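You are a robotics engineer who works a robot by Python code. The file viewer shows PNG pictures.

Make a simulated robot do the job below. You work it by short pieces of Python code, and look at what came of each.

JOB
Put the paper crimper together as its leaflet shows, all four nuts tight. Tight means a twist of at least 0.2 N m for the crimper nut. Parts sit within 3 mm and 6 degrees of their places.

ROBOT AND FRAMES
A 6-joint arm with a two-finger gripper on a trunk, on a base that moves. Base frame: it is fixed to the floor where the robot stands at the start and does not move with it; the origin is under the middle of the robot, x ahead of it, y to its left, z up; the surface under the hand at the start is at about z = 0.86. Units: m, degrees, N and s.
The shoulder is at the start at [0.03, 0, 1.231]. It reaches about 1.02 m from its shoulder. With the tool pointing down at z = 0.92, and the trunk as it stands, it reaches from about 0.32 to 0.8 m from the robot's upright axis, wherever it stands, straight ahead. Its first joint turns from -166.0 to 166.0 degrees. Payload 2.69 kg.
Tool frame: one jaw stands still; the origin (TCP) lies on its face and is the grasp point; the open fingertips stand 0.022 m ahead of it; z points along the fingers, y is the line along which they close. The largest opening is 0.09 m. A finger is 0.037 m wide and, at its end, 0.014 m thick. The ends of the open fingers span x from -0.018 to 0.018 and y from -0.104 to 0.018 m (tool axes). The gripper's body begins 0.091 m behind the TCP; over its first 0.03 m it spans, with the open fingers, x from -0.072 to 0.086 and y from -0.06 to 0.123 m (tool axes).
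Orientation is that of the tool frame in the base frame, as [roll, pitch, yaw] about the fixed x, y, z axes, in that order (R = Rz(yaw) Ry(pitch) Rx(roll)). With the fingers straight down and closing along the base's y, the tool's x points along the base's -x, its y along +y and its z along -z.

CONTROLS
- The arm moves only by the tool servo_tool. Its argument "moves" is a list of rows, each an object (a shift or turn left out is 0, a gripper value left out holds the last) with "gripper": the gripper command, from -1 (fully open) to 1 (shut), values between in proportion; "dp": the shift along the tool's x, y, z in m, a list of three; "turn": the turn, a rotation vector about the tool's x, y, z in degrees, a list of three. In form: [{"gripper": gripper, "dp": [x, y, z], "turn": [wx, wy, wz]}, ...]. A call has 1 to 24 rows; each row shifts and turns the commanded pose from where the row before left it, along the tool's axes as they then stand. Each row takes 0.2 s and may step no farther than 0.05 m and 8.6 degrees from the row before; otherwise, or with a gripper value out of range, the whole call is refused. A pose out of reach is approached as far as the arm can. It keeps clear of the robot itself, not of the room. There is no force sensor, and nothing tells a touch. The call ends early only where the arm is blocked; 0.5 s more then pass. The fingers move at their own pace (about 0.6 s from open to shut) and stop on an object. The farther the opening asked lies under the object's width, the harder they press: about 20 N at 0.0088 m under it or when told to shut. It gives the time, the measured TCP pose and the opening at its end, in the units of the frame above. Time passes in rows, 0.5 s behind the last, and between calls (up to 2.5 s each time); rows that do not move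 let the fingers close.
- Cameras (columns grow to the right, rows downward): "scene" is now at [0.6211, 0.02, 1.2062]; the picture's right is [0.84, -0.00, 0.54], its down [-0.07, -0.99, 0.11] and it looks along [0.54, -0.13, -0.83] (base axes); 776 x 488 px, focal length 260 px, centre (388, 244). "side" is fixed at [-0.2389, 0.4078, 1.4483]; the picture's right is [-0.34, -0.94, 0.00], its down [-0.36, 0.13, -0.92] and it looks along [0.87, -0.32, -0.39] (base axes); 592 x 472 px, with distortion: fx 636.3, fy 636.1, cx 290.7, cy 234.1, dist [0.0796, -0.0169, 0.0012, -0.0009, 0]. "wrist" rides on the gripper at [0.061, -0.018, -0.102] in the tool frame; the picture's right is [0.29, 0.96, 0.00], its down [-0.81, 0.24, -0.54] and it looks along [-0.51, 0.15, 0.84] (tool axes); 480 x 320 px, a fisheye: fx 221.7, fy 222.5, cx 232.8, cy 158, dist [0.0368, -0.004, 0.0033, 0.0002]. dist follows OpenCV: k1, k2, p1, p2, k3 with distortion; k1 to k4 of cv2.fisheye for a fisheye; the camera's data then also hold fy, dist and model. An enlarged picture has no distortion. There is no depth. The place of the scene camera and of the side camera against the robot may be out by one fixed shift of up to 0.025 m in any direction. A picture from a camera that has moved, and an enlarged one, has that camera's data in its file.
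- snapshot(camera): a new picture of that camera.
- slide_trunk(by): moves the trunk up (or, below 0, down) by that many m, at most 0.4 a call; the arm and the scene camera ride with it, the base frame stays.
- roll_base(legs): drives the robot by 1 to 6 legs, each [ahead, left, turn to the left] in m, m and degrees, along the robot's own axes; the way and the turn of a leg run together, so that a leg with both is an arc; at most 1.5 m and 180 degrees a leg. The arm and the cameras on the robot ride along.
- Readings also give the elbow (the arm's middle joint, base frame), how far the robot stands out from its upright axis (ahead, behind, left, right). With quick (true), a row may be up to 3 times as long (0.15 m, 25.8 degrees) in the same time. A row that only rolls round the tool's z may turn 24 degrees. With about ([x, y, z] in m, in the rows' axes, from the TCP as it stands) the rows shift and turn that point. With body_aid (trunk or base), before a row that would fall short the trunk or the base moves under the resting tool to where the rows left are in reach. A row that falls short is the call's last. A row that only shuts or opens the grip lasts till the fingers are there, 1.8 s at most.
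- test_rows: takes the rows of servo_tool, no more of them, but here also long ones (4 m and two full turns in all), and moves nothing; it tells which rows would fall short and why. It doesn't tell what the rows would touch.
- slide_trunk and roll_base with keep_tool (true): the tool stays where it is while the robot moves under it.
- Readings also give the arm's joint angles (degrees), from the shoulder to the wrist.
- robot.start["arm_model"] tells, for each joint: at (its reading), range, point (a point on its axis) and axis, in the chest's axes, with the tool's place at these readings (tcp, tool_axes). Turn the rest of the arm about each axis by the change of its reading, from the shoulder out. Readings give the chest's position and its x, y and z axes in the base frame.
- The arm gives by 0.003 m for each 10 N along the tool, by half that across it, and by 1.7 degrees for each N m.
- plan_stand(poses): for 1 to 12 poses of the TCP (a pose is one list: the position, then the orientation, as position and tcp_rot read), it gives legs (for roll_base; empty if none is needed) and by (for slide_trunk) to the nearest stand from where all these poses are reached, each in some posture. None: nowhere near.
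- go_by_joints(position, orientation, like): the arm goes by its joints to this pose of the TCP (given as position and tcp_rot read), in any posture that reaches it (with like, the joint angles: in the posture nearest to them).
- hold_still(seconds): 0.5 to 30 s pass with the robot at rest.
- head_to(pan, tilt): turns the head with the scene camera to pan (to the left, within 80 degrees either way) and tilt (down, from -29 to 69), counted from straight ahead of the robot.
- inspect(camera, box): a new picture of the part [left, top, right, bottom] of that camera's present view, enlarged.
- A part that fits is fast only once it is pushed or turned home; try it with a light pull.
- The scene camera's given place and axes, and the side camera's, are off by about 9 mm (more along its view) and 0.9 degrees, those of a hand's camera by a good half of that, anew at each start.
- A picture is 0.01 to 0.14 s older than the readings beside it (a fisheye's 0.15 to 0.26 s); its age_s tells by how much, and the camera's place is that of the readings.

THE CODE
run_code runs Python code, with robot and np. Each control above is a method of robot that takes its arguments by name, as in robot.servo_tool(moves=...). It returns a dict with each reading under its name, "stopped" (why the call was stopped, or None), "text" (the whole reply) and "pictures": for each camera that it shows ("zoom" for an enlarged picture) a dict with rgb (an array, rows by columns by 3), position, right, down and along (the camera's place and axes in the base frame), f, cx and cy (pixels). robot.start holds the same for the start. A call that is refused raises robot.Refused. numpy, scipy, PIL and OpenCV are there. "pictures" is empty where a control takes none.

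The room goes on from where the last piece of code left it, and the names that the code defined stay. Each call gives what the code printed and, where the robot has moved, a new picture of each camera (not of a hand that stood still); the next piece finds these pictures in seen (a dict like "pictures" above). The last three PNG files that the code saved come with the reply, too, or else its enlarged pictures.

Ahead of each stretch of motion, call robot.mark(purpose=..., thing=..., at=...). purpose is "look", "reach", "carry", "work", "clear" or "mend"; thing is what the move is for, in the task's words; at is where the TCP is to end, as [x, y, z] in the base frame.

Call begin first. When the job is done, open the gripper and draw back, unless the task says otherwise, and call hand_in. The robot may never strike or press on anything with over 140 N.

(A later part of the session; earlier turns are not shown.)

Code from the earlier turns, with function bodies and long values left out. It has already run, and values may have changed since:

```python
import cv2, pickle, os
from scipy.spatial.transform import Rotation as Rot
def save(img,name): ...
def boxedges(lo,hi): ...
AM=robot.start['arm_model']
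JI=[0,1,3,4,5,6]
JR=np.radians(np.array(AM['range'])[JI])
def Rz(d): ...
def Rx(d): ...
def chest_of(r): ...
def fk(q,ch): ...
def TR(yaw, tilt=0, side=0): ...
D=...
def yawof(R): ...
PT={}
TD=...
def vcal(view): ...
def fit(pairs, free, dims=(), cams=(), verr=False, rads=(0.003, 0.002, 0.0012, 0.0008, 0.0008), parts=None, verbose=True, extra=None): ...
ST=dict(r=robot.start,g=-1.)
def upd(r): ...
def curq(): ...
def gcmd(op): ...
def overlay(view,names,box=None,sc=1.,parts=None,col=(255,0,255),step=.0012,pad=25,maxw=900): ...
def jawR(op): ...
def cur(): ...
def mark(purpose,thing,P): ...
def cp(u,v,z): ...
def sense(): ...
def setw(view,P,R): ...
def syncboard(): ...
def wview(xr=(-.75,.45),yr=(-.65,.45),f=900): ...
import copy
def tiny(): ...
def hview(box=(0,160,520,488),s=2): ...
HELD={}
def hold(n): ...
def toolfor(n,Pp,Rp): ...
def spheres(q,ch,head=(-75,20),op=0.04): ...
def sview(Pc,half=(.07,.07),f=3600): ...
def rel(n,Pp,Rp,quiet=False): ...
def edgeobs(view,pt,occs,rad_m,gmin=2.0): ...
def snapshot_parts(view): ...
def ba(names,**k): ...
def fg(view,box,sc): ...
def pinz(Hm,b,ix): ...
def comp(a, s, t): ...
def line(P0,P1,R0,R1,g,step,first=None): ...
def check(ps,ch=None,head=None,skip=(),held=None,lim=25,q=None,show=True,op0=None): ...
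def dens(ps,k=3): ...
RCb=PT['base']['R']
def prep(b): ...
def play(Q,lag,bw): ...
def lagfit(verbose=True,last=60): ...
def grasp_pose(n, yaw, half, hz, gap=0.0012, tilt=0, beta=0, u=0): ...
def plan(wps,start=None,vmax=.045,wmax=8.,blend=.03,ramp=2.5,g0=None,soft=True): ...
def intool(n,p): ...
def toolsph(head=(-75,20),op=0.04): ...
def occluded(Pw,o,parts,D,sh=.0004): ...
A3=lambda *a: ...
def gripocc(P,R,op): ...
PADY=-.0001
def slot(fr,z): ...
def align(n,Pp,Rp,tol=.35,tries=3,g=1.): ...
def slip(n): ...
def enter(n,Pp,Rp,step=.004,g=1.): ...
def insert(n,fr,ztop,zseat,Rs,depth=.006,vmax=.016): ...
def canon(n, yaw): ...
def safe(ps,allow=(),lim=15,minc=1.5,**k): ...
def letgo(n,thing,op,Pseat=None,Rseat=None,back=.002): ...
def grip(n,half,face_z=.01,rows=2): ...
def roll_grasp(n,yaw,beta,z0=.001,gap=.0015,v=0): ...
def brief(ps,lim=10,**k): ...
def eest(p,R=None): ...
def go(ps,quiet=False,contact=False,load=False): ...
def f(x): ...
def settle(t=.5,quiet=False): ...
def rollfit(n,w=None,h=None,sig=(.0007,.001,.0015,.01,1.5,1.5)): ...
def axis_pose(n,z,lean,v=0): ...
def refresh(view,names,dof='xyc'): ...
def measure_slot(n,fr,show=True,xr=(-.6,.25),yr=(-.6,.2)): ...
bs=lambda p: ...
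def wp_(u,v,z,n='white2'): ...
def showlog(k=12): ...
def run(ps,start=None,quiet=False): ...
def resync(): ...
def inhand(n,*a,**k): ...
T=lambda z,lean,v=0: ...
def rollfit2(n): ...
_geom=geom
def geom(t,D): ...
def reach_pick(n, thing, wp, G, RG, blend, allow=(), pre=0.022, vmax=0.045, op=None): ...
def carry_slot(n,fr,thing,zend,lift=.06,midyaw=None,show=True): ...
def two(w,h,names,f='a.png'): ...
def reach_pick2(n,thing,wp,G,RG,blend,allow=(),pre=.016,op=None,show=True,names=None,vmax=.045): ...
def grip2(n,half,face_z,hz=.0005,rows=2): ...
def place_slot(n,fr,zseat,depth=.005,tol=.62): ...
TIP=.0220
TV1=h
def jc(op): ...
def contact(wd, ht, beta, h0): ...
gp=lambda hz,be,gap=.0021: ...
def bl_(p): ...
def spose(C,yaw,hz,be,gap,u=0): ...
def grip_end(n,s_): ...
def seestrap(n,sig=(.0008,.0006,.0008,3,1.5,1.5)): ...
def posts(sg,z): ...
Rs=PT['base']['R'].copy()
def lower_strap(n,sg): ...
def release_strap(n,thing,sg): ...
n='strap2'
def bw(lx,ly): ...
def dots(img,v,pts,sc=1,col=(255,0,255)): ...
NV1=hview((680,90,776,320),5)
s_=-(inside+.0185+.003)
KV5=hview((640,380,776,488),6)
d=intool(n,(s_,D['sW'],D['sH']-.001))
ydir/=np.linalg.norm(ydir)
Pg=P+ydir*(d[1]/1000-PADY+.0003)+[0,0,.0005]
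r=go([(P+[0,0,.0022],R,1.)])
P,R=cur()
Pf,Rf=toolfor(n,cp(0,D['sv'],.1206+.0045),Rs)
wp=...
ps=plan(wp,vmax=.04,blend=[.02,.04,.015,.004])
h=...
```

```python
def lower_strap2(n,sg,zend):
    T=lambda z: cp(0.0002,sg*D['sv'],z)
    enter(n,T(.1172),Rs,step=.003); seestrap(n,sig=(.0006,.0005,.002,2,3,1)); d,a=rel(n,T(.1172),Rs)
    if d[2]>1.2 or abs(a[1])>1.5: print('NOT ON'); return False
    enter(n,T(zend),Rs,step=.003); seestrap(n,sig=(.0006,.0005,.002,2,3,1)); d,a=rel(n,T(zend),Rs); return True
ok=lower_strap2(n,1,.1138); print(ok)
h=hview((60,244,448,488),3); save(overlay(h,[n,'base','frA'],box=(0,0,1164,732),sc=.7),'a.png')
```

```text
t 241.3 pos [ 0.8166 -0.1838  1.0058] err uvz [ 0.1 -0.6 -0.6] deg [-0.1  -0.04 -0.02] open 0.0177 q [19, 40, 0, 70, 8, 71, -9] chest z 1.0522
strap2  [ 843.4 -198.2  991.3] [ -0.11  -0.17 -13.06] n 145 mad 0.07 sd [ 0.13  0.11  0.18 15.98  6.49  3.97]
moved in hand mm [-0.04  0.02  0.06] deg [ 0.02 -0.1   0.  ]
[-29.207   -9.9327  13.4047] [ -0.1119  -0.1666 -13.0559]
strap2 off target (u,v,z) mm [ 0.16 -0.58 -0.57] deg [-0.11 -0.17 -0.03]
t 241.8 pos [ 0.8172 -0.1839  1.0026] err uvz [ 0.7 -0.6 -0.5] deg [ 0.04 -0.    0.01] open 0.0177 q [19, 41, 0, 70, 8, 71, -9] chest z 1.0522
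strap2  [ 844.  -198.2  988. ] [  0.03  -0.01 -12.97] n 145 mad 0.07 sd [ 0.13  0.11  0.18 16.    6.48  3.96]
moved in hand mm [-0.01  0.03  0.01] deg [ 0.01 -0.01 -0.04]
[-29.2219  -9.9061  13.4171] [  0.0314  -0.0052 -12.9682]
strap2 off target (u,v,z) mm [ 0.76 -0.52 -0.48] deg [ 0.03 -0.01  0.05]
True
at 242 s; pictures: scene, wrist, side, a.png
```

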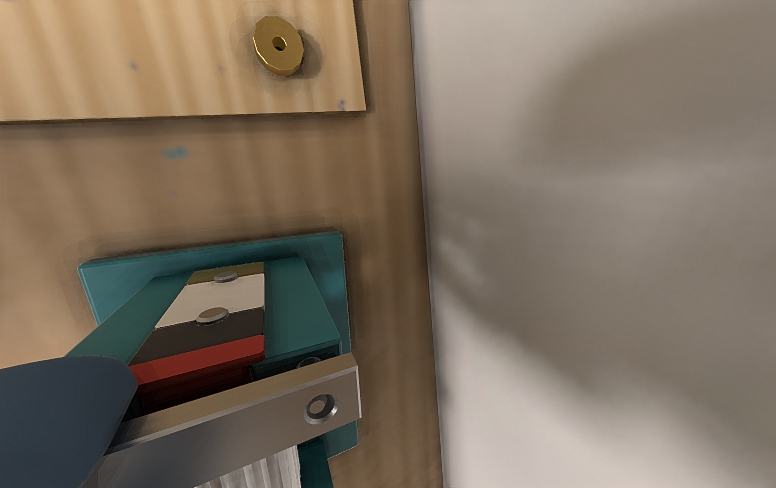

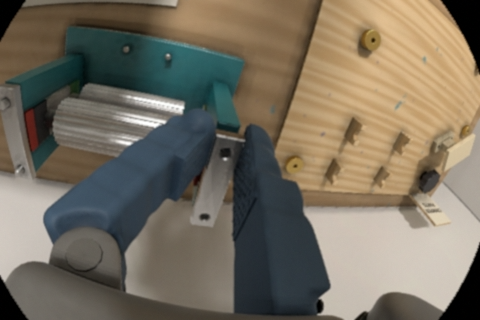

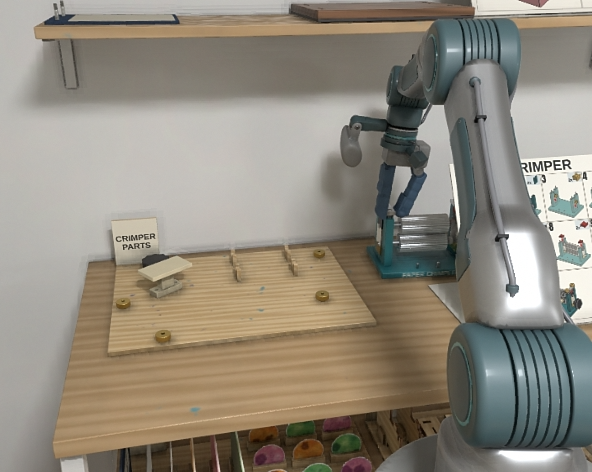

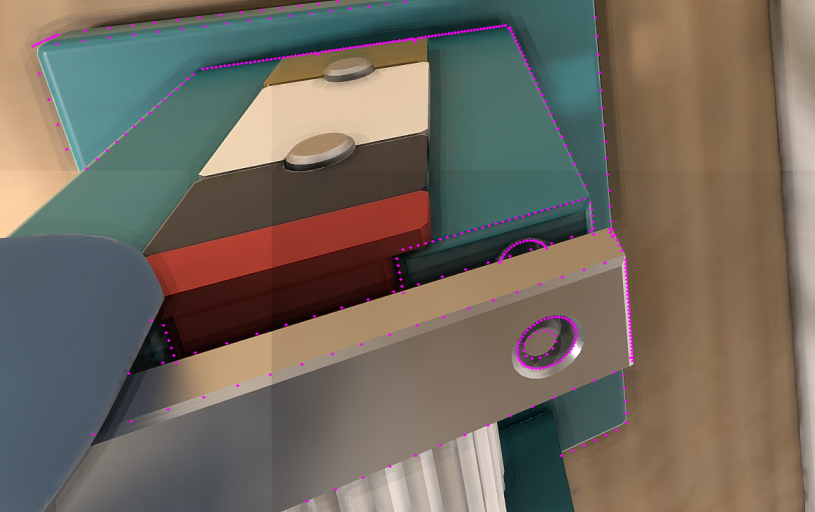

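```python
release_strap(n,'second steel strap',1)
save(NV1['rgb'],'b.png'); save(KV5['rgb'],'c.png')
```

```text
t 242.8 pos [ 0.8177 -0.1839  1.0022] err uvz [ 0.4 -0.9  1.5] deg [ 0.07 -0.12  0.03] open 0.0236 q [19, 41, 0, 69, 8, 70, -9] chest z 1.0522
strap2  [ 843.5 -197.3  980.3] [  0.53  -0.77 -12.85] n 133 mad 0.11 sd 
[  0.33  80.27 105.59]
at 243 s; pictures: scene, wrist, side, a.png, b.png, c.png
```

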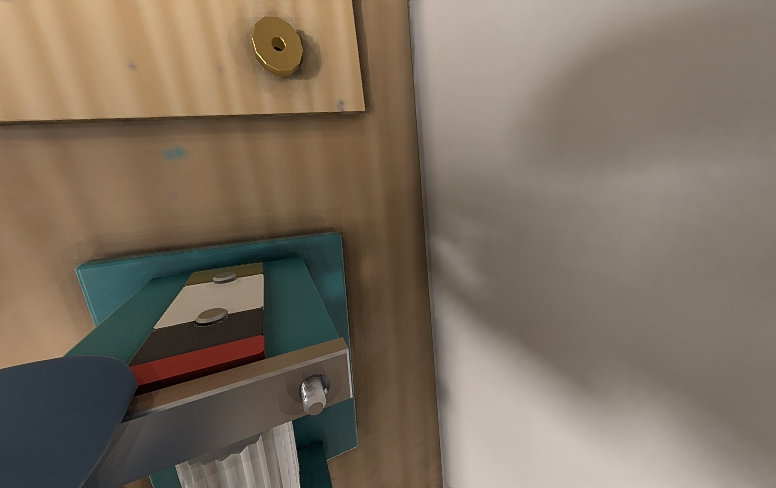

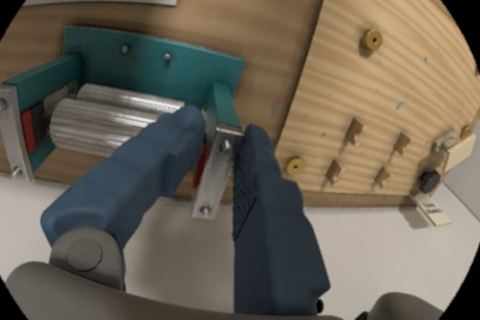

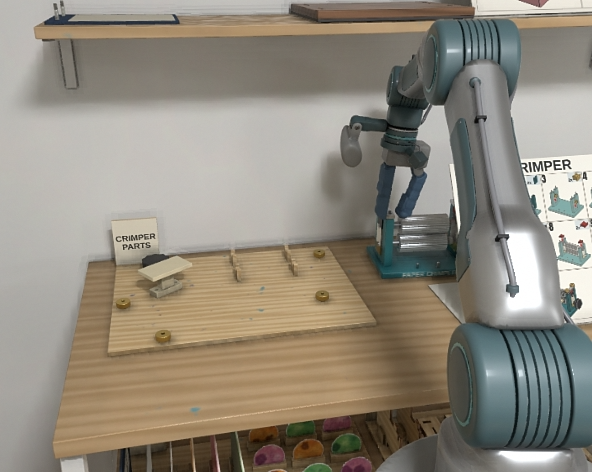

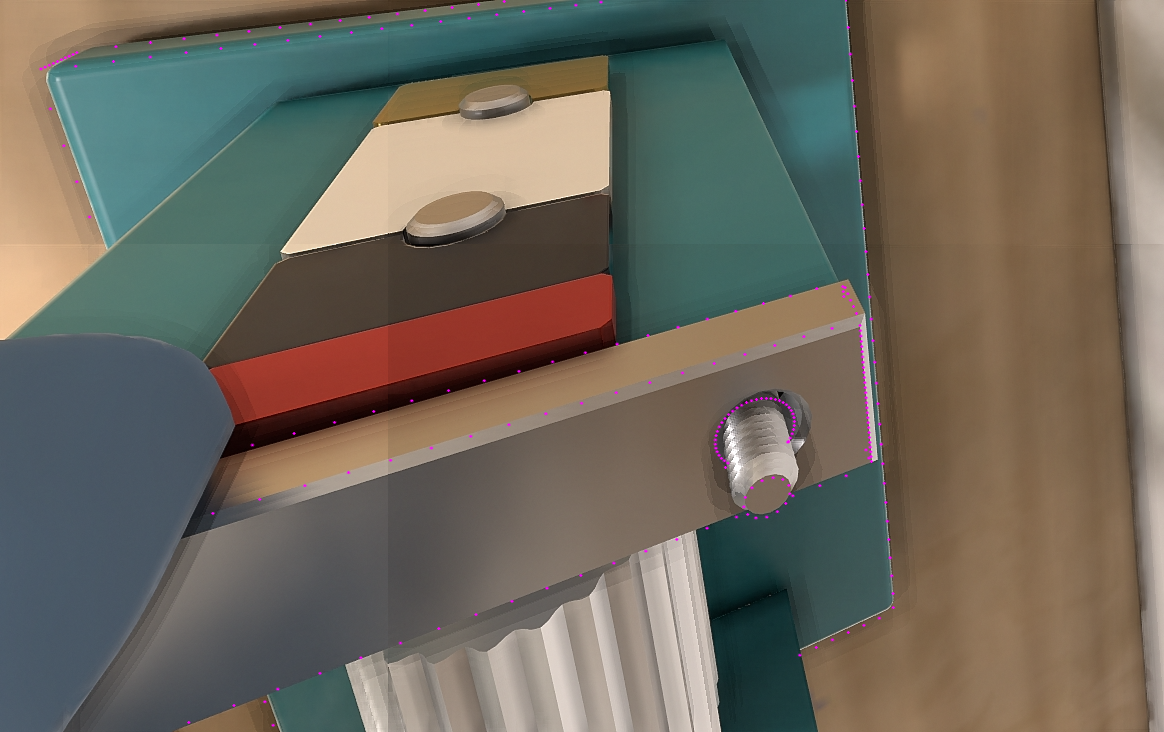

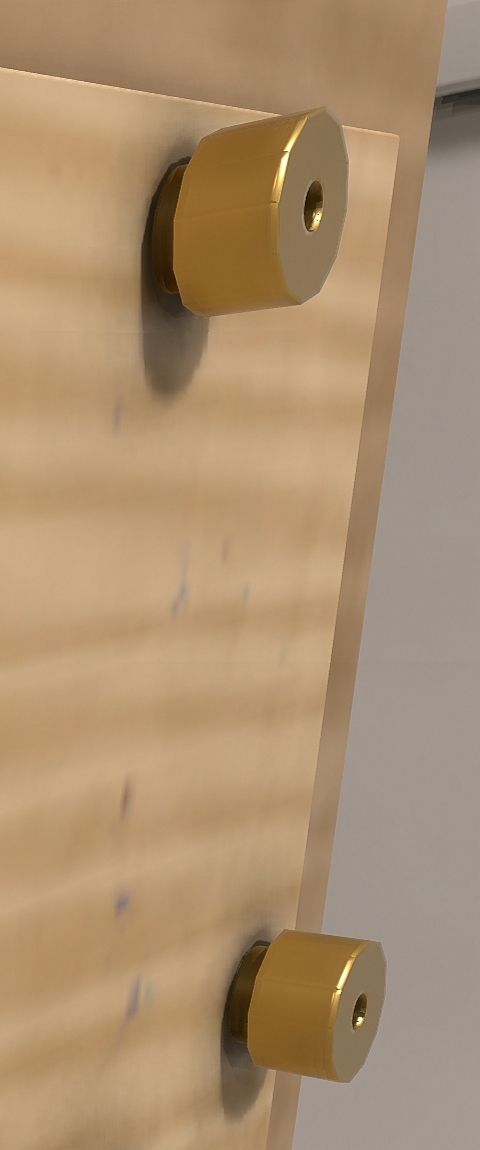

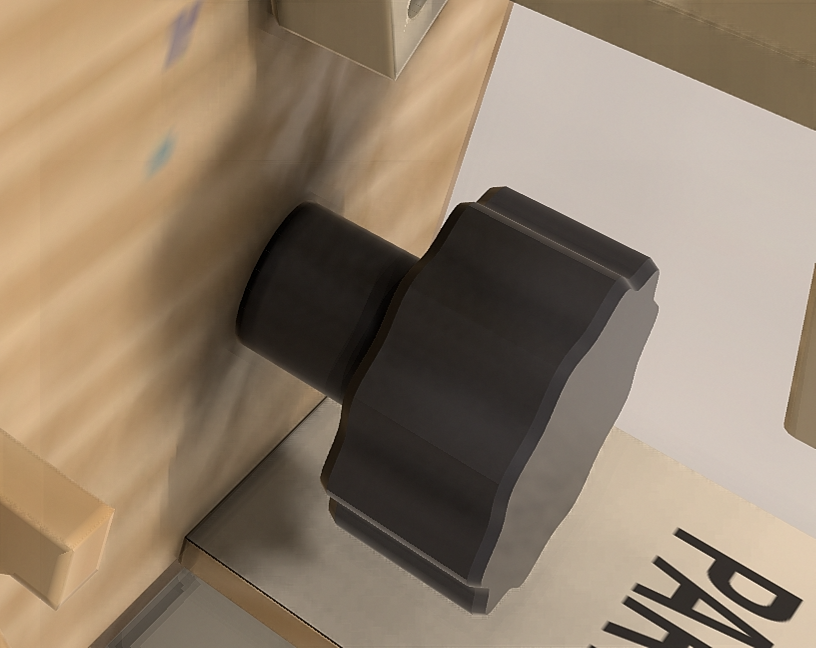

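```python
PT['strap2']['R']=Rs.copy(); PT['strap2']['P']=cp(0.0004,D['sv'],.1056)
```

```text
at 243 s; pictures: none, as the robot has not moved
```

```python
print(TD['nut'],_geom('nut',D))
D.update(nR=.0129,nB=.0025,nb=.008,nH=.0117)
def geom(t,D):
    if t=='cradle': return boxedges((-.017,-.0045,0),(.017,.0045,.026)),[],[],[(A3(-.017,-.0045,0),A3(.017,.0045,.026))]
    if t=='nut12':
        a=np.radians(15+30*np.arange(13)); V=lambda z:[A3(D['nR']*np.cos(x),D['nR']*np.sin(x),z) for x in a]
        T,B=V(D['nH']),V(D['nB']); S=[(T[i],T[i+1]) for i in range(12)]+[(B[i],B[i+1]) for i in range(12)]
        Z=A3(0,0,1); return S,[(A3(0,0,D['nH']-.0003),Z,D['nh'],0,360)],[(A3(0,0,D['nB']+.0002),A3(0,0,D['nH']-.0002),D['nR']*.955),(A3(0,0,0),A3(0,0,D['nB']),D['nb'])],[]
    return _geom(t,D)
TD['nut12']=['nR','nB','nH','nh','nb']
for k in['nutA','nutB','nutC','nutD']: PT[k]['t']='nut12'; PT[k]['P'][2]=.8680
HB=hview((220,0,340,100),6)
def bestyaw(n,views):
    res=[]
    for a in np.arange(0,30,3.):
        PT[n]['R']=Rz(a); sc=0
        for v in views:
            e=edgeobs(v,PT[n],list(PT.values()),.0006)
            if e is not None: sc+=np.sum(np.exp(-(e['r']/e['ppm']/.00018)**2))
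        res.append(sc)
    a=np.argmax(res)*3.; PT[n]['R']=Rz(a); print(n,np.round(res),a); return a
bestyaw('nutC',[TV1,NV1]); bestyaw('nutD',[TV1,NV1]); bestyaw('nutB',[HB])
fit([(TV1,['nutC','nutD']),(NV1,['nutC','nutD']),(HB,['nutB'])],{'nutC':'xyc','nutD':'xyc','nutB':'xyc'},dims=('nR','nB','nH','nh','nb'),rads=(.001,.0008,.0006,.0005))
save(overlay(TV1,['nutC'],sc=2.5),'a.png'); save(overlay(NV1,['nutC'],sc=2.5),'b.png'); save(overlay(HB,['nutB'],sc=2),'c.png')
```

```text
['nR', 'nH', 'nh'] ([], [(array([0., 0., 0.]), 2, 0.012678555431950372, 0, 360), (array([0.    , 0.    , 0.0115]), 2, 0.012678555431950372, 0, 360), (array([0.    , 0.    , 0.0115]), 2, 0.0031340938284452964, 0, 360)], [(array([0., 0., 0.]), array([0.    , 0.    , 0.0115]), 0.012678555431950372)], [])
Traceback (most recent call last):
  File "code187", line 18, in bestyaw
    e=edgeobs(v,PT[n],list(PT.values()),.0006)
  File "code49", line 3, in edgeobs
    v=vcal(view);o=v['position'];P,T,cs=samples(pt,o,D);Rv=np.c_[v['right'],v['down'],v['along']];c=(P-o)@Rv;uv=pin(v,P);H,W=view['rgb'].shape[:2]
                                        ~~~~~~~^^^^^^^^
  File "code23", line 99, in samples
    p,t=circ(c,ax,r,a0+(a1-a0)*(np.arange(n)+.5)/n); Ps.append(p);Ts.append(t)
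        ~~~~^^^^^^^^^^^^^^^^^^^^^^^^^^^^^^^^^^^^^^^
  File "code23", line 86, in circ
    a=np.radians(a); e=np.eye(3); e1,e2={2:(e[0],e[1]),1:(e[0],e[2])}[ax]
                                        ~~~~~~~~~~~~~~~~~~~~~~~~~~~~~^^^^
TypeError: unhashable type: 'numpy.ndarray'
at 243 s; pictures: 1717_zoom.png, 1718_zoom.png
```

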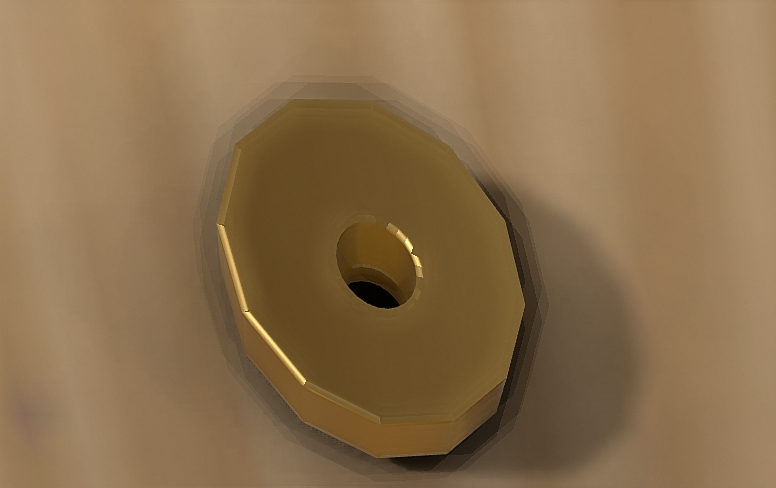

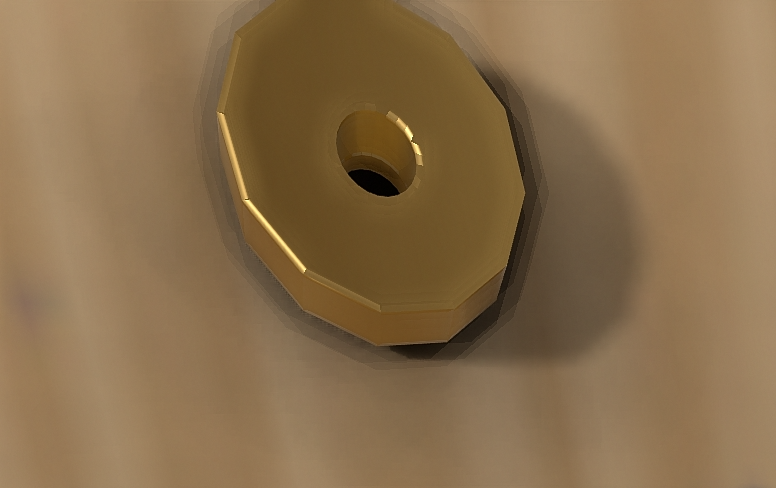

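```python
def geom(t,D):
    if t=='cradle': return boxedges((-.017,-.0045,0),(.017,.0045,.026)),[],[],[(A3(-.017,-.0045,0),A3(.017,.0045,.026))]
    if t=='nut12':
        a=np.radians(15+30*np.arange(13)); V=lambda z:[A3(D['nR']*np.cos(x),D['nR']*np.sin(x),z) for x in a]
        T,B=V(D['nH']),V(D['nB']); S=[(T[i],T[i+1]) for i in range(12)]+[(B[i],B[i+1]) for i in range(12)]
        return S,[(A3(0,0,D['nH']),2,D['nh'],0,360),(A3(0,0,0),2,D['nb'],0,360)],[(A3(0,0,D['nB']),A3(0,0,D['nH']),D['nR']*.975),(A3(0,0,0),A3(0,0,D['nB']),D['nb'])],[]
    return _geom(t,D)
bestyaw('nutC',[TV1,NV1]); bestyaw('nutD',[TV1,NV1]); bestyaw('nutB',[HB])
fit([(TV1,['nutC','nutD']),(NV1,['nutC','nutD']),(HB,['nutB'])],{'nutC':'xyc','nutD':'xyc','nutB':'xyc'},dims=('nR','nB','nH','nh','nb'),rads=(.001,.0008,.0006,.0005))
save(overlay(TV1,['nutC'],sc=2.5),'a.png'); save(overlay(NV1,['nutC'],sc=2.5),'b.png'); save(overlay(HB,['nutB'],sc=2),'c.png')
```

```text
nutC [50. 54. 61. 57. 48. 44. 42. 51. 47. 44.] 6.0
nutD [57. 64. 66. 68. 62. 62. 65. 57. 56. 57.] 9.0
nutB [41. 35. 33. 38. 38. 33. 32. 38. 45. 48.] 27.0
nutC    [692.5 293.8 868. ] [0.   0.   6.22] n 152 mad 0.05 sd 
nutD    [831.9 343.6 868. ] [0.   0.   8.28] n 160 mad 0.06 sd 
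nutB    [913.1 -79.4 868. ] [ 0.    0.   26.52] n 76 mad 0.03 sd 
{'nR': 13.01, 'nB': 2.46, 'nH': 11.44, 'nh': 3.35, 'nb': 7.86}
at 243 s; pictures: a.png, b.png, c.png
```

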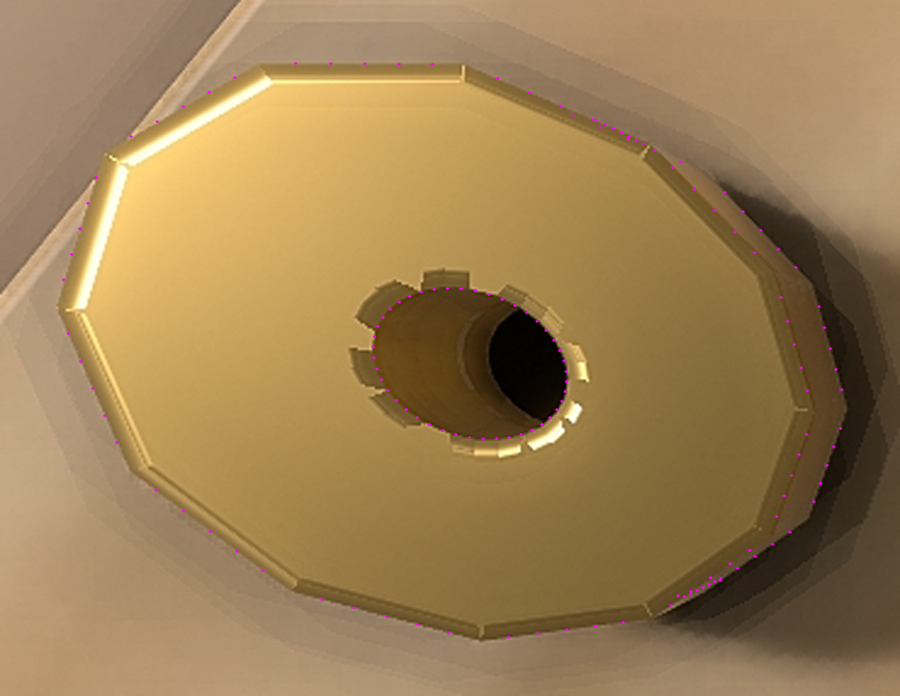

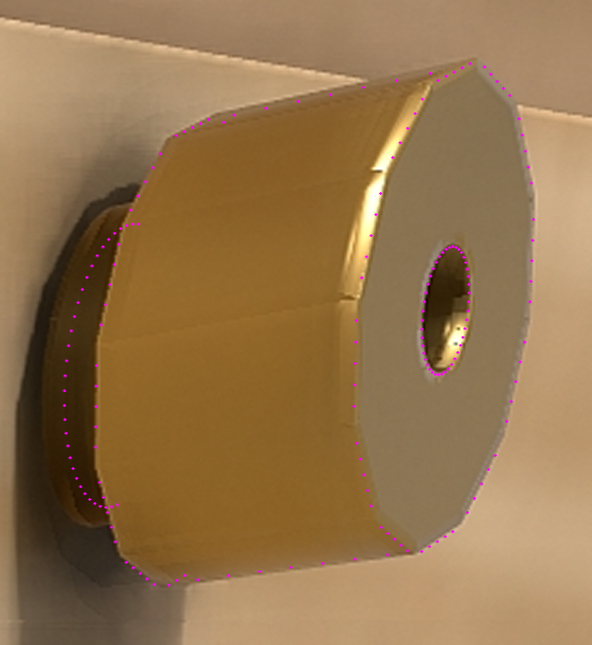

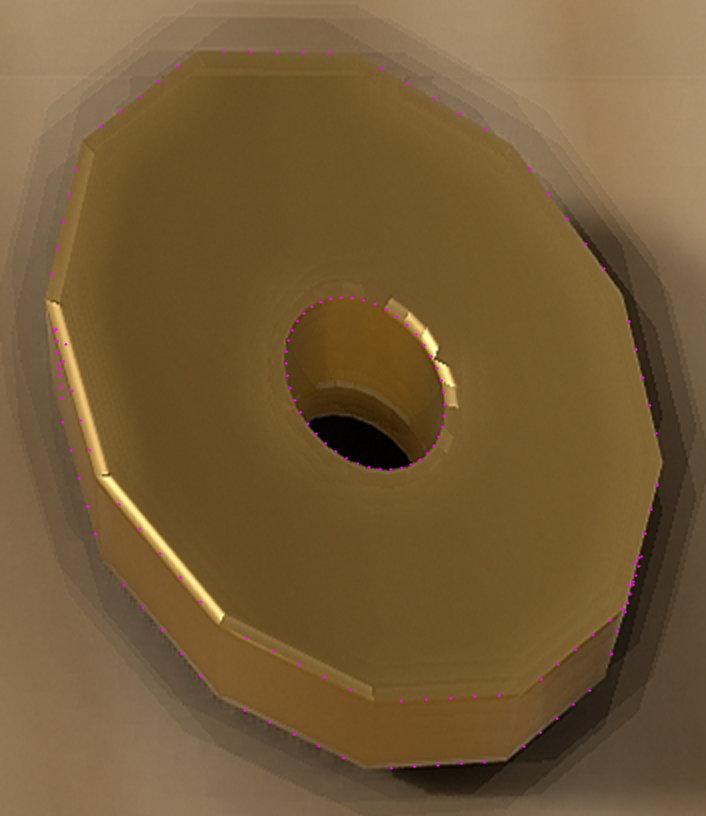

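```python
D['nb']=.009; NF=D['nR']*np.cos(np.radians(15))
POST={'LF':(-1,1),'LB':(1,1),'RF':(-1,-1),'RB':(1,-1)}
def pp(k,z): return cp(POST[k][0]*D['sp'],POST[k][1]*D['sv'],z)
def npose(C,yaw,hz,be,gap=0.):
    # hand on a nut whose foot centre is C; fixed tip hz above the foot; pad 'gap' off the flat's top edge
    R=TR(yaw)@Rx(-be); c=np.array(C)+Rz(yaw)@[0,NF+gap+(D['nH']-.0005-hz)*np.tan(np.radians(be)),hz]; return c-R@[0,PADY,TIP],R
for k,o in(('LF','LB'),('LB','LF'),('RF','RB'),('RB','RF')):
    PT['tmp']=dict(t='nut12',P=pp(o,.1128),R=np.eye(3)); out=[]
    for yw in range(-200,165,15):
        m={}
        for z,op in((.1128,.031),(.121,.031)):
            P_,R_=npose(pp(k,z),yw,.0018,4.5,.0015); q0=curq().copy(); q0[-1]=np.radians(-yw-22); check([(P_,R_,gcmd(op))],show=False,q=q0)
            for a,b in ST['worst'].items():
                if a.split(':')[0] in('tmp','wall','leaflet','shelf'): m[a]=min(m.get(a,99),b[0])
        a=min(m,key=m.get); nb=min(v for x,v in m.items() if x.startswith('tmp')); env=min((v,x) for x,v in m.items() if not x.startswith('tmp'))
        out.append('%d:%s%d/n%d/j%d'%(yw,env[1][0]+env[1].split(':')[1][0],env[0],nb,ST['Q'][-1][-1]))
    print(k,' '.join(out))
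del PT['tmp']
```

```text
LF -200:sa24/n30/j11 -185:sa24/n28/j-18 -170:sa25/n22/j172 -155:sa25/n17/j172 -140:sa25/n12/j172 -125:sa25/n9/j172 -110:sa26/n11/j172 -95:sa26/n10/j159 -80:sa26/n9/j128 -65:sa25/n12/j98 -50:sa25/n17/j67 -35:sa25/n23/j37 -20:sa24/n29/j7 -5:sa24/n29/j-22 10:sa24/n22/j-51 25:sa23/n16/j-81 40:sa23/n8/j-111 55:sa23/n2/j-140 70:sa23/n1/j-170 85:sa23/n1/j-172 100:lp20/n2/j-172 115:lp13/n9/j-172 130:lp10/n16/j-172 145:lp15/n23/j-172 160:sa24/n30/j-172
LB -200:sa27/n29/j11 -185:sa26/n29/j-18 -170:sa25/n22/j172 -155:sa25/n16/j172 -140:sa25/n8/j172 -125:wp14/n2/j172 -110:wp3/n1/j172 -95:wp-1/n1/j159 -80:wp-6/n2/j129 -65:wp-5/n9/j99 -50:wp1/n16/j68 -35:wp12/n23/j38 -20:sa26/n30/j8 -5:sa27/n28/j-21 10:sa27/n22/j-50 25:sa28/n17/j-80 40:sa28/n12/j-110 55:sa28/n9/j-140 70:sa28/n11/j-170 85:sa28/n10/j-172 100:sa28/n9/j-172 115:sa28/n12/j-172 130:sa28/n17/j-172 145:sa28/n23/j-172 160:wc29/n29/j-172
RF -200:lp17/n30/j-2 -185:sa31/n28/j-32 -170:sa31/n22/j172 -155:sa31/n17/j172 -140:sa32/n12/j172 -125:sa32/n9/j172 -110:sa32/n11/j172 -95:sa32/n10/j145 -80:sa32/n9/j115 -65:sa32/n12/j84 -50:lc26/n17/j54 -35:lc19/n23/j24 -20:lc17/n29/j-5 -5:lc20/n29/j-35 10:lc28/n22/j-64 25:sa31/n16/j-94 40:lp18/n8/j-124 55:lp2/n2/j-153 70:lp-7/n1/j-172 85:lp-12/n1/j-172 100:lp-15/n2/j-172 115:lp-16/n9/j-172 130:lp-10/n16/j-172 145:lp0/n23/j-172 160:lp17/n30/j-2
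RB -200:wc43/n29/j-1 -185:wc46/n29/j-31 -170:sa42/n22/j172 -155:sa40/n16/j172 -140:sa39/n8/j172 -125:wp28/n2/j172 -110:wp18/n1/j172 -95:wp12/n1/j147 -80:wp7/n2/j117 -65:wp8/n9/j87 -50:wp15/n16/j56 -35:wp26/n23/j27 -20:wp43/n30/j-2 -5:sa63/n28/j-32 10:sa67/n22/j-62 25:la69/n17/j-92 40:la67/n12/j-122 55:lp61/n9/j-152 70:lp50/n11/j-172 85:lp45/n10/j-172 100:lp41/n9/j-172 115:lp42/n12/j-172 130:sa45/n17/j-172 145:wc44/n23/j-172 160:wc43/n29/j-1
at 243 s; pictures: none, as the robot has not moved
```

```python
print(np.degrees(curq()), np.degrees(JR) if np.abs(JR).max()<10 else JR)
```

```text
[18.9 40.8 69.4  7.9 70.5 -9. ] [[-164.  164.]
 [ -84.  118.]
 [   2.  147.]
 [-164.  164.]
 [-115.  115.]
 [-172.  172.]]
at 243 s; pictures: none, as the robot has not moved
```

```python
print(type(AM), list(AM.keys()) if isinstance(AM,dict) else AM[0])
js=AM['joints'] if isinstance(AM,dict) and 'joints' in AM else None
print(js)
q0=np.radians([js[i]['at'] for i in (JI if len(js)==7 else range(6))]); print(np.degrees(q0))
p_,R_,_,_=fk(curq(),chest_of(ST['r'])); print(p_,cur()[0],np.degrees(Rot.from_matrix(R_@cur()[1].T).magnitude()))
```

```text
<class 'dict'> ['at', 'range', 'point', 'axis', 'slides', 'tcp', 'tool_axes']
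None
Traceback (most recent call last):
  File "code191", line 4, in <module>
    q0=np.radians([js[i]['at'] for i in (JI if len(js)==7 else range(6))]); print(np.degrees(q0))
                                               ~~~^^^^
TypeError: object of type 'NoneType' has no len()
at 243 s; pictures: none, as the robot has not moved
```

```python
q0=np.radians(np.array(AM['at'])[JI]); print(np.degrees(q0))
p_,R_,_,_=fk(curq(),chest_of(ST['r'])); print(p_,cur()[0],np.degrees(Rot.from_matrix(R_@cur()[1].T).magnitude()))
def yawtable(be=4.5):
  for k,o in(('LF','LB'),('LB','LF'),('RF','RB'),('RB','RF')):
    PT['tmp']=dict(t='nut12',P=pp(o,.1128),R=np.eye(3)); out=[]
    for yw in range(-200,165,15):
        m={}
        for z,op in((.1128,.031),(.121,.031)):
            P_,R_=npose(pp(k,z),yw,.0018,be,.0015); qq=curq().copy(); qq[-1]=np.radians(np.clip(-yw-22,-170,170)); check([(P_,R_,gcmd(op))],show=False,q=qq)
            for a,b in ST['worst'].items():
                if a.split(':')[0] in('tmp','wall','leaflet','shelf'): m[a]=min(m.get(a,99),b[0])
        nb=min(v for x,v in m.items() if x.startswith('tmp')); env=min((v,x) for x,v in m.items() if not x.startswith('tmp'))
        out.append('%d:%s%d/n%d/j%d'%(yw,env[1][0]+env[1].split(':')[1][0],env[0],nb,ST['Q'][-1][-1]))
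    print(k,' '.join(out))
  del PT['tmp']
yawtable()
```

```text
[  8.49  23.8  103.19   0.01  52.9   -8.5 ]
[ 0.8162 -0.1841  1.0058] [ 0.8177 -0.1839  1.0022] 0.20936477179575771
LF -200:sa24/n30/j172 -185:sa24/n28/j170 -170:sa24/n22/j155 -155:sa25/n17/j139 -140:sa25/n12/j124 -125:sa25/n9/j108 -110:sa26/n11/j93 -95:sa26/n10/j77 -80:sa26/n9/j62 -65:sa25/n12/j46 -50:sa25/n17/j31 -35:sa25/n23/j16 -20:sa24/n29/j1 -5:sa24/n29/j-13 10:sa24/n22/j-28 25:sa23/n16/j-43 40:sa23/n8/j-57 55:sa23/n2/j-72 70:sa23/n1/j-86 85:sa23/n1/j-101 100:lp20/n2/j-116 115:lp13/n9/j-130 130:lp10/n16/j-145 145:lp15/n23/j-160 160:sa24/n30/j-172
LB -200:sa27/n29/j172 -185:sa26/n29/j169 -170:sa26/n22/j154 -155:sa25/n16/j139 -140:sa25/n8/j124 -125:wp14/n2/j108 -110:wp3/n1/j93 -95:wp-1/n1/j78 -80:wp-6/n2/j62 -65:wp-5/n9/j47 -50:wp1/n16/j32 -35:wp12/n23/j17 -20:sa26/n30/j2 -5:sa27/n28/j-12 10:sa27/n22/j-27 25:sa28/n17/j-42 40:sa28/n12/j-57 55:sa28/n9/j-71 70:sa28/n11/j-86 85:sa28/n10/j-101 100:sa28/n9/j-116 115:sa28/n12/j-130 130:sa28/n17/j-145 145:sa27/n23/j-160 160:sa27/n29/j-172
RF -200:lp17/n30/j171 -185:sa31/n28/j156 -170:sa31/n22/j141 -155:sa31/n17/j125 -140:sa32/n12/j110 -125:sa32/n9/j94 -110:sa32/n11/j79 -95:sa32/n10/j63 -80:sa32/n9/j48 -65:sa32/n12/j33 -50:lc26/n17/j18 -35:lc19/n23/j3 -20:lc17/n29/j-11 -5:lc20/n29/j-26 10:lc28/n22/j-41 25:sa31/n16/j-55 40:lp18/n8/j-70 55:lp2/n2/j-85 70:lp-7/n1/j-99 85:lp-12/n1/j-114 100:lp-15/n2/j-129 115:lp-16/n9/j-144 130:lp-10/n16/j-158 145:lp0/n23/j-172 160:lp17/n30/j-172
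RB -200:sa41/n29/j171 -185:sa40/n29/j156 -170:sa39/n22/j141 -155:sa39/n16/j126 -140:sa38/n8/j111 -125:wp28/n2/j96 -110:wp18/n1/j80 -95:wp12/n1/j65 -80:wp7/n2/j50 -65:wp8/n9/j35 -50:wp15/n16/j20 -35:wp26/n23/j5 -20:sa41/n30/j-9 -5:sa41/n28/j-24 10:sa41/n22/j-39 25:sa41/n17/j-54 40:sa42/n12/j-68 55:sa42/n9/j-83 70:sa42/n11/j-98 85:sa42/n10/j-113 100:lp41/n9/j-128 115:sa41/n12/j-143 130:sa41/n17/j-158 145:sa41/n23/j-172 160:sa41/n29/j-172
at 243 s; pictures: none, as the robot has not moved
```

```python
n='nutA'; s=sview(PT[n]['P'],half=(.025,.02),f=3800)
v=wview((.5,1.3),(-1.3,-.5),1300)
bestyaw(n,[s,v]); fit([(s,[n]),(v,[n])],{n:'c'},rads=(.0008,.0006,.0005))
save(np.hstack([cv2.resize(overlay(x,[n],sc=4),(420,380)) for x in(s,v)]),'a.png')
```

```text
nutA [72. 69. 67. 66. 66. 68. 71. 71. 72. 74.] 27.0
nutA    [731.6 -11.8 868. ] [ 0.    0.   26.39] n 163 mad 0.18 sd
at 243 s; pictures: a.png
```

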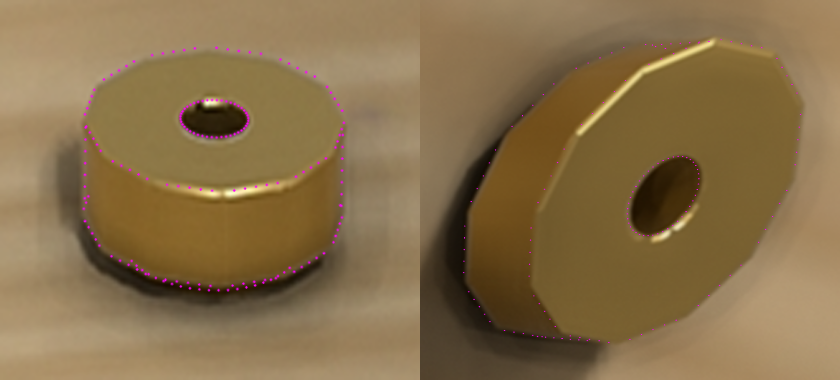

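```python
BE=5.5; y=yawof(PT[n]['R']); G,RG=npose(PT[n]['P'],y,.0009,BE,.002)
P,R=cur()
wp=[(P+[0,0,.024],R,.026),(P+RCb@[-.012,.06,.026],Rz(10)@R,.030),(G+[.008,-.025,.065],Rz(-5)@RG,.033)]
bl=[.008,.03,.03]
def seenut(n,fitit=True):
    w=wview((-.45,.15),(-.45,.15),1600); h=hview((0,330,200,488),4); return w,h
if reach_pick2(n,'first nut',wp,G,RG,bl,op=.033,pre=.016):
    w,h=seenut(n); b0=copy.deepcopy(PT[n]); fit([(h,[n])],{n:'xyc'},rads=(.001,.0008,.0006),verbose=1)
    save(np.hstack([cv2.resize(overlay(w,[n],box=(0,0,960,960)),(632,632),interpolation=cv2.INTER_AREA),overlay(h,[n],box=(0,0,800,632))]),'a.png')
```

```text
rows 22 ik err 0.0000 q end [  2.  34. 101.   7.  48. -33.] max dq [2. 1. 4. 0. 2. 2.] {'board:mov': (0.5, 21), 'nutA:fix': (1.6, 21), 'board:fix': (1.8, 21), 'strap2:fix': (3.2, 0), 'nutA:mov': (3.8, 21), 'base:fix': (6.7, 0), 'strap2:mov': (8.1, 0), 'base:mov': (8.3, 2)}
t 245.8 pos [0.7253 0.0013 0.9068] err uvz [-0.6  0.9  0. ] deg [-0.09  0.19 -0.03] open 0.0321 q [2, 32, 0, 101, 6, 50, -32] chest z 1.0511
nutA    [731.6 -11.9 868. ] [ 0.    0.   26.37] n 19 mad 0.06 sd
at 246 s; pictures: scene, wrist, side, a.png
```

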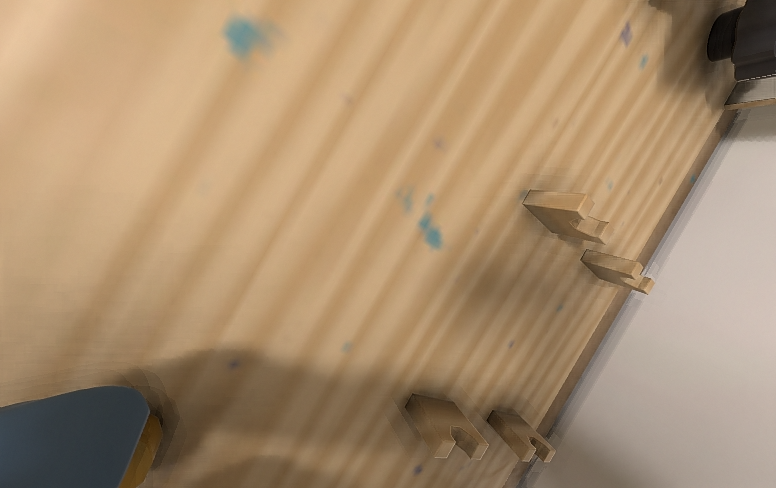

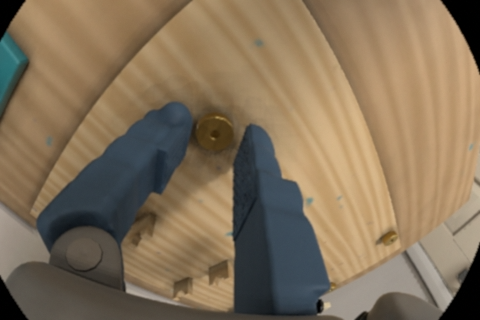

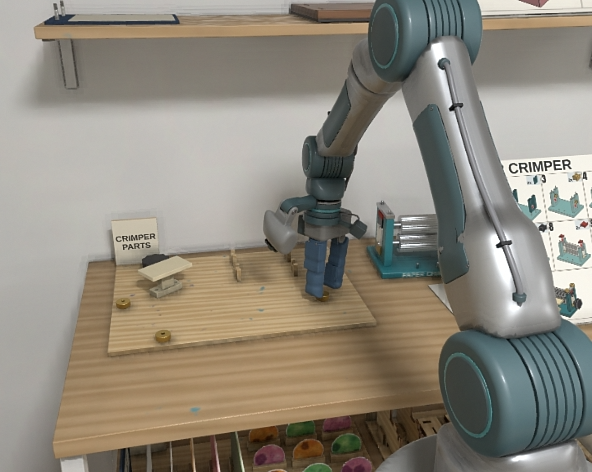

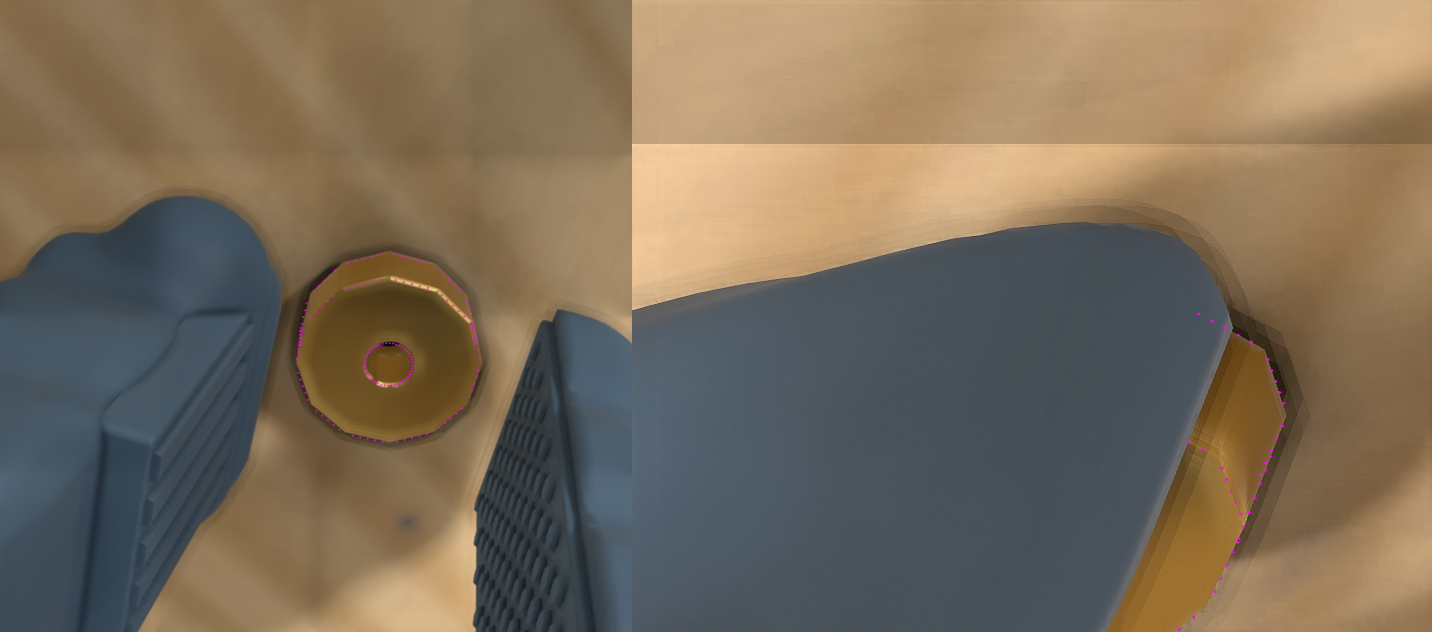

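```python
def nutface(n):
    P,R=cur(); yd=R[:,1]*[1,1,0]; yd/=np.linalg.norm(yd); return (R.T@(PT[n]['P']+yd*NF+[0,0,D['nH']-.0005]-P))*1000,yd
def nut_inhand(n,sig=(.0006,.0005,.0004,1.5,1,4),show=True):
    w,h=seenut(n); inhand(n,[w,h],sig=sig,rads=(.0012,.0008,.0006,.0005)); print('held',(HELD[n][0]*1000).round(2))
    if show: save(np.hstack([cv2.resize(overlay(w,[n],box=(0,0,960,960)),(632,632),interpolation=cv2.INTER_AREA),overlay(h,[n],box=(200,0,800,632))]),'a.png')
    else: tiny()
def pick_nut(n,y):
    G,RG=npose(PT[n]['P'],y,.0010,BE,.0015); go(plan([(G,RG)],vmax=.012,ramp=1.2))
    P,R=cur(); d,yd=nutface(n); th=(P+R@[0,PADY,TIP])[2]-PT[n]['P'][2]; print('tip',round(th*1000,2),'face',d.round(2))
    Pg=P+yd*(d[1]/1000-PADY+.0003)+[0,0,min(0,.0007-th)]
    r=go([(Pg,R,ST['g']),(Pg,R,1.),(Pg,R,1.)],contact=True); d,yd=nutface(n); PT[n]['P']=PT[n]['P']+yd*(PADY-d[1]/1000); hold(n); nut_inhand(n); return r
r=pick_nut(n,y)
```

```text
t 246.9 pos [ 0.7254 -0.001   0.8904] err uvz [-0.2 -0.8 -0.5] deg [ 0.11 -0.11  0.  ] open 0.0321 q [2, 34, 0, 102, 7, 47, -33] chest z 1.0511
tip 0.53 face [-0.66 -1.04 11.44]
t 247.8 pos [ 0.7258 -0.0017  0.8905] err uvz [ 0.1 -0.1  0.1] deg [ 0.01  0.01 -0.01] open 0.0251 q [2, 34, 0, 102, 7, 47, -33] chest z 1.0511
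nutA    [731.2 -11.8 868. ] [-0.16 -0.15 26.22] n 61 mad 0.04 sd [ 0.2   0.23  0.34 16.87 14.48 26.68]
moved in hand mm [0.28 0.01 0.04] deg [ 0.16 -0.16  0.13]
held [ -0.32 -13.65  21.34]
at 248 s; pictures: scene, wrist, side, a.png
```

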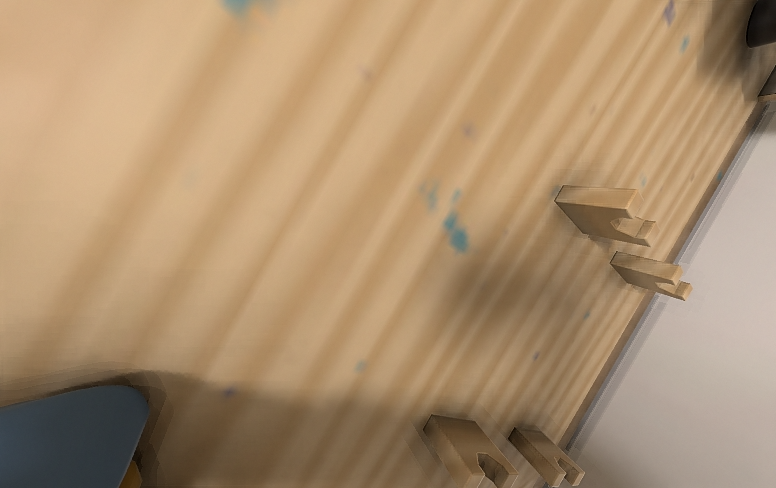

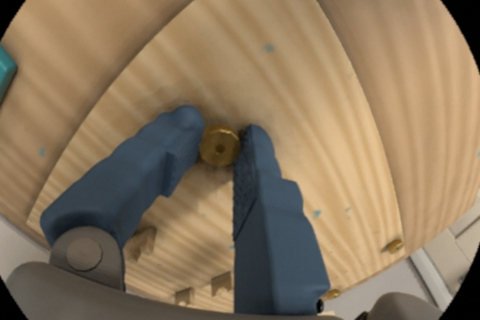

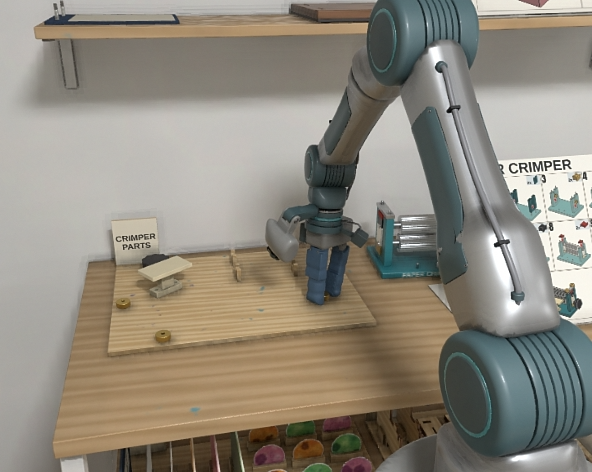

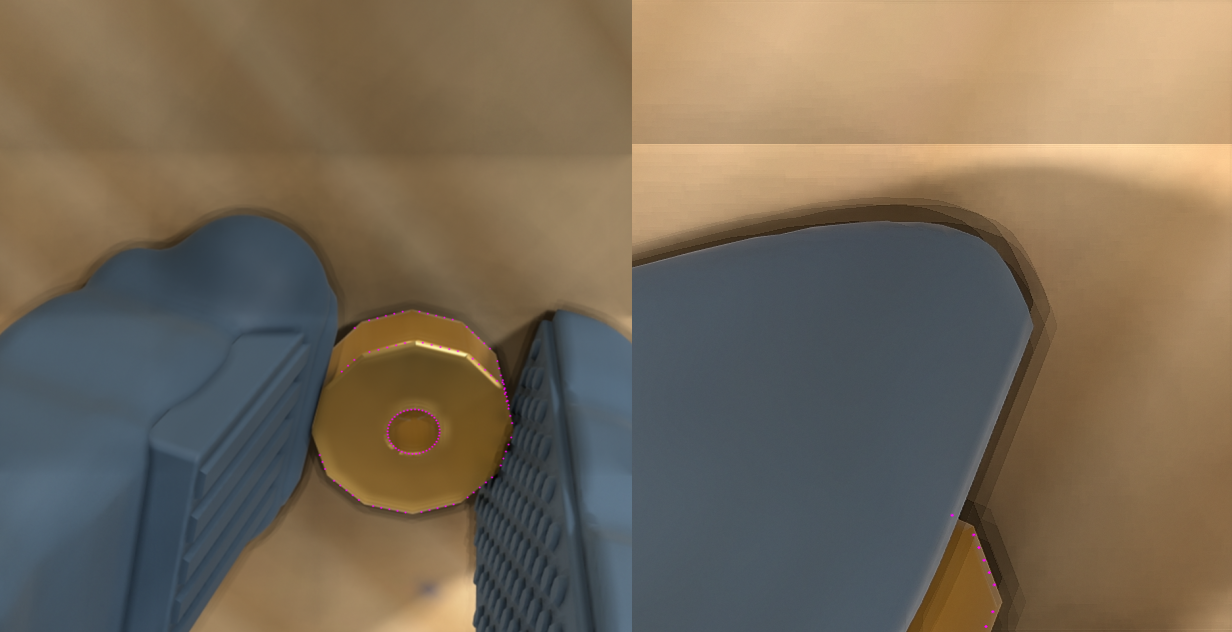

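```python
def carry_nut(n,k,thing,ystart,test=False,via=None):
    P,R=cur(); yh=yawof(R@np.diag([-1.,1,-1])); Rn=Rz(ystart-yh+yawof(PT[n]['R'])); Pf,Rf=toolfor(n,pp(k,.1206+.0035),Rn)
    mark('carry',thing,toolfor(n,pp(k,.118),Rn)[0])
    if test:
        go([(P+[0,0,.002],R,1.),(P+[0,0,.006],R,1.)]); o=HELD[n][0].copy(); nut_inhand(n,sig=(.001,.001,.002,2,2,4),show=False)
        if np.linalg.norm(HELD[n][0]-o)>.0007 or ST['r']['opening']<.023: print('SLIP'); return False
        P,R=cur()
    wp,bl=via(P,R,Pf,Rf); ps=plan(wp+[(Pf,Rf)],vmax=.042,blend=bl); print('rows',len(ps))
    if not safe(ps,allow=('board',),held=n,lim=18,minc=3): return False
    go(ps); nut_inhand(n,show=False); rel(n,pp(k,.1206),Rn); return True
def viaRF(P,R,Pf,Rf):
    Rm=Rz(-12)@Rf
    return [(P+[0,0,.05],R),(Pf+RCb@[-.022,.24,.008],Rz(-6)@Rf),(Pf+RCb@[-.012,.12,.008],Rm),(Pf+RCb@[-.002,.02,.006],Rf)],[.03,.04,.03,.01]
ok=carry_nut(n,'RF','first nut',30,test=True,via=viaRF); print(ok)
w=wview((-.6,.25),(-.6,.3),1100); h=hview((0,244,388,488),2); two(w,h,[n,'strap1','base'])
```

```text
t 248.6 pos [ 0.7258 -0.0026  0.8968] err uvz [ 0.2 -0.9  0.3] deg [ 0.01 -0.03 -0.  ] open 0.0251 q [2, 33, 0, 101, 7, 48, -33] chest z 1.0511
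nutA    [731.2 -12.8 874.3] [-0.34 -0.27 25.91] n 61 mad 0.03 sd [ 0.34  0.41  0.74 20.26 19.2  26.78]
moved in hand mm [ 0.05 -0.02 -0.1 ] deg [ 0.17 -0.12  0.29]
held [ -0.26 -13.67  21.24]
rows 14
rows 28 ik err 0.0000 q end [ 31.  48.  54.   3.  83. -61.] max dq [2. 1. 4. 0. 3. 4.] {'base/held': (6.3, 25), 'base:mov': (11, 23), 'strap1/held': (11, 27), 'strap1:mov': (12, 27), 'strap1:fix': (13, 27), 'board/held': (14, 0), 'base:fix': (14, 27), 'board:mov': (15, 0), 'board:fix': (15, 0)}
t 252.3 pos [ 0.7733 -0.3368  1.0209] err uvz [ 0.4  0.3 -0.5] deg [ 0.18 -0.04 -0.04] open 0.0251 q [31, 47, 0, 56, 3, 83, -61] chest z 1.0518
nutA    [ 779.3 -346.6  998.4] [-0.2  -0.11 29.31] n 60 mad 0.03 sd [ 0.19  0.24  0.34 16.9  14.8  26.73]
moved in hand mm [-0.01 -0.03  0.03] deg [0.16 0.08 0.2 ]
held [ -0.27 -13.7   21.27]
nutA off target (u,v,z) mm [0.44 0.3  3.08] deg [-0.07 -0.21 -0.53]
True
at 252 s; pictures: scene, wrist, side, a.png
```

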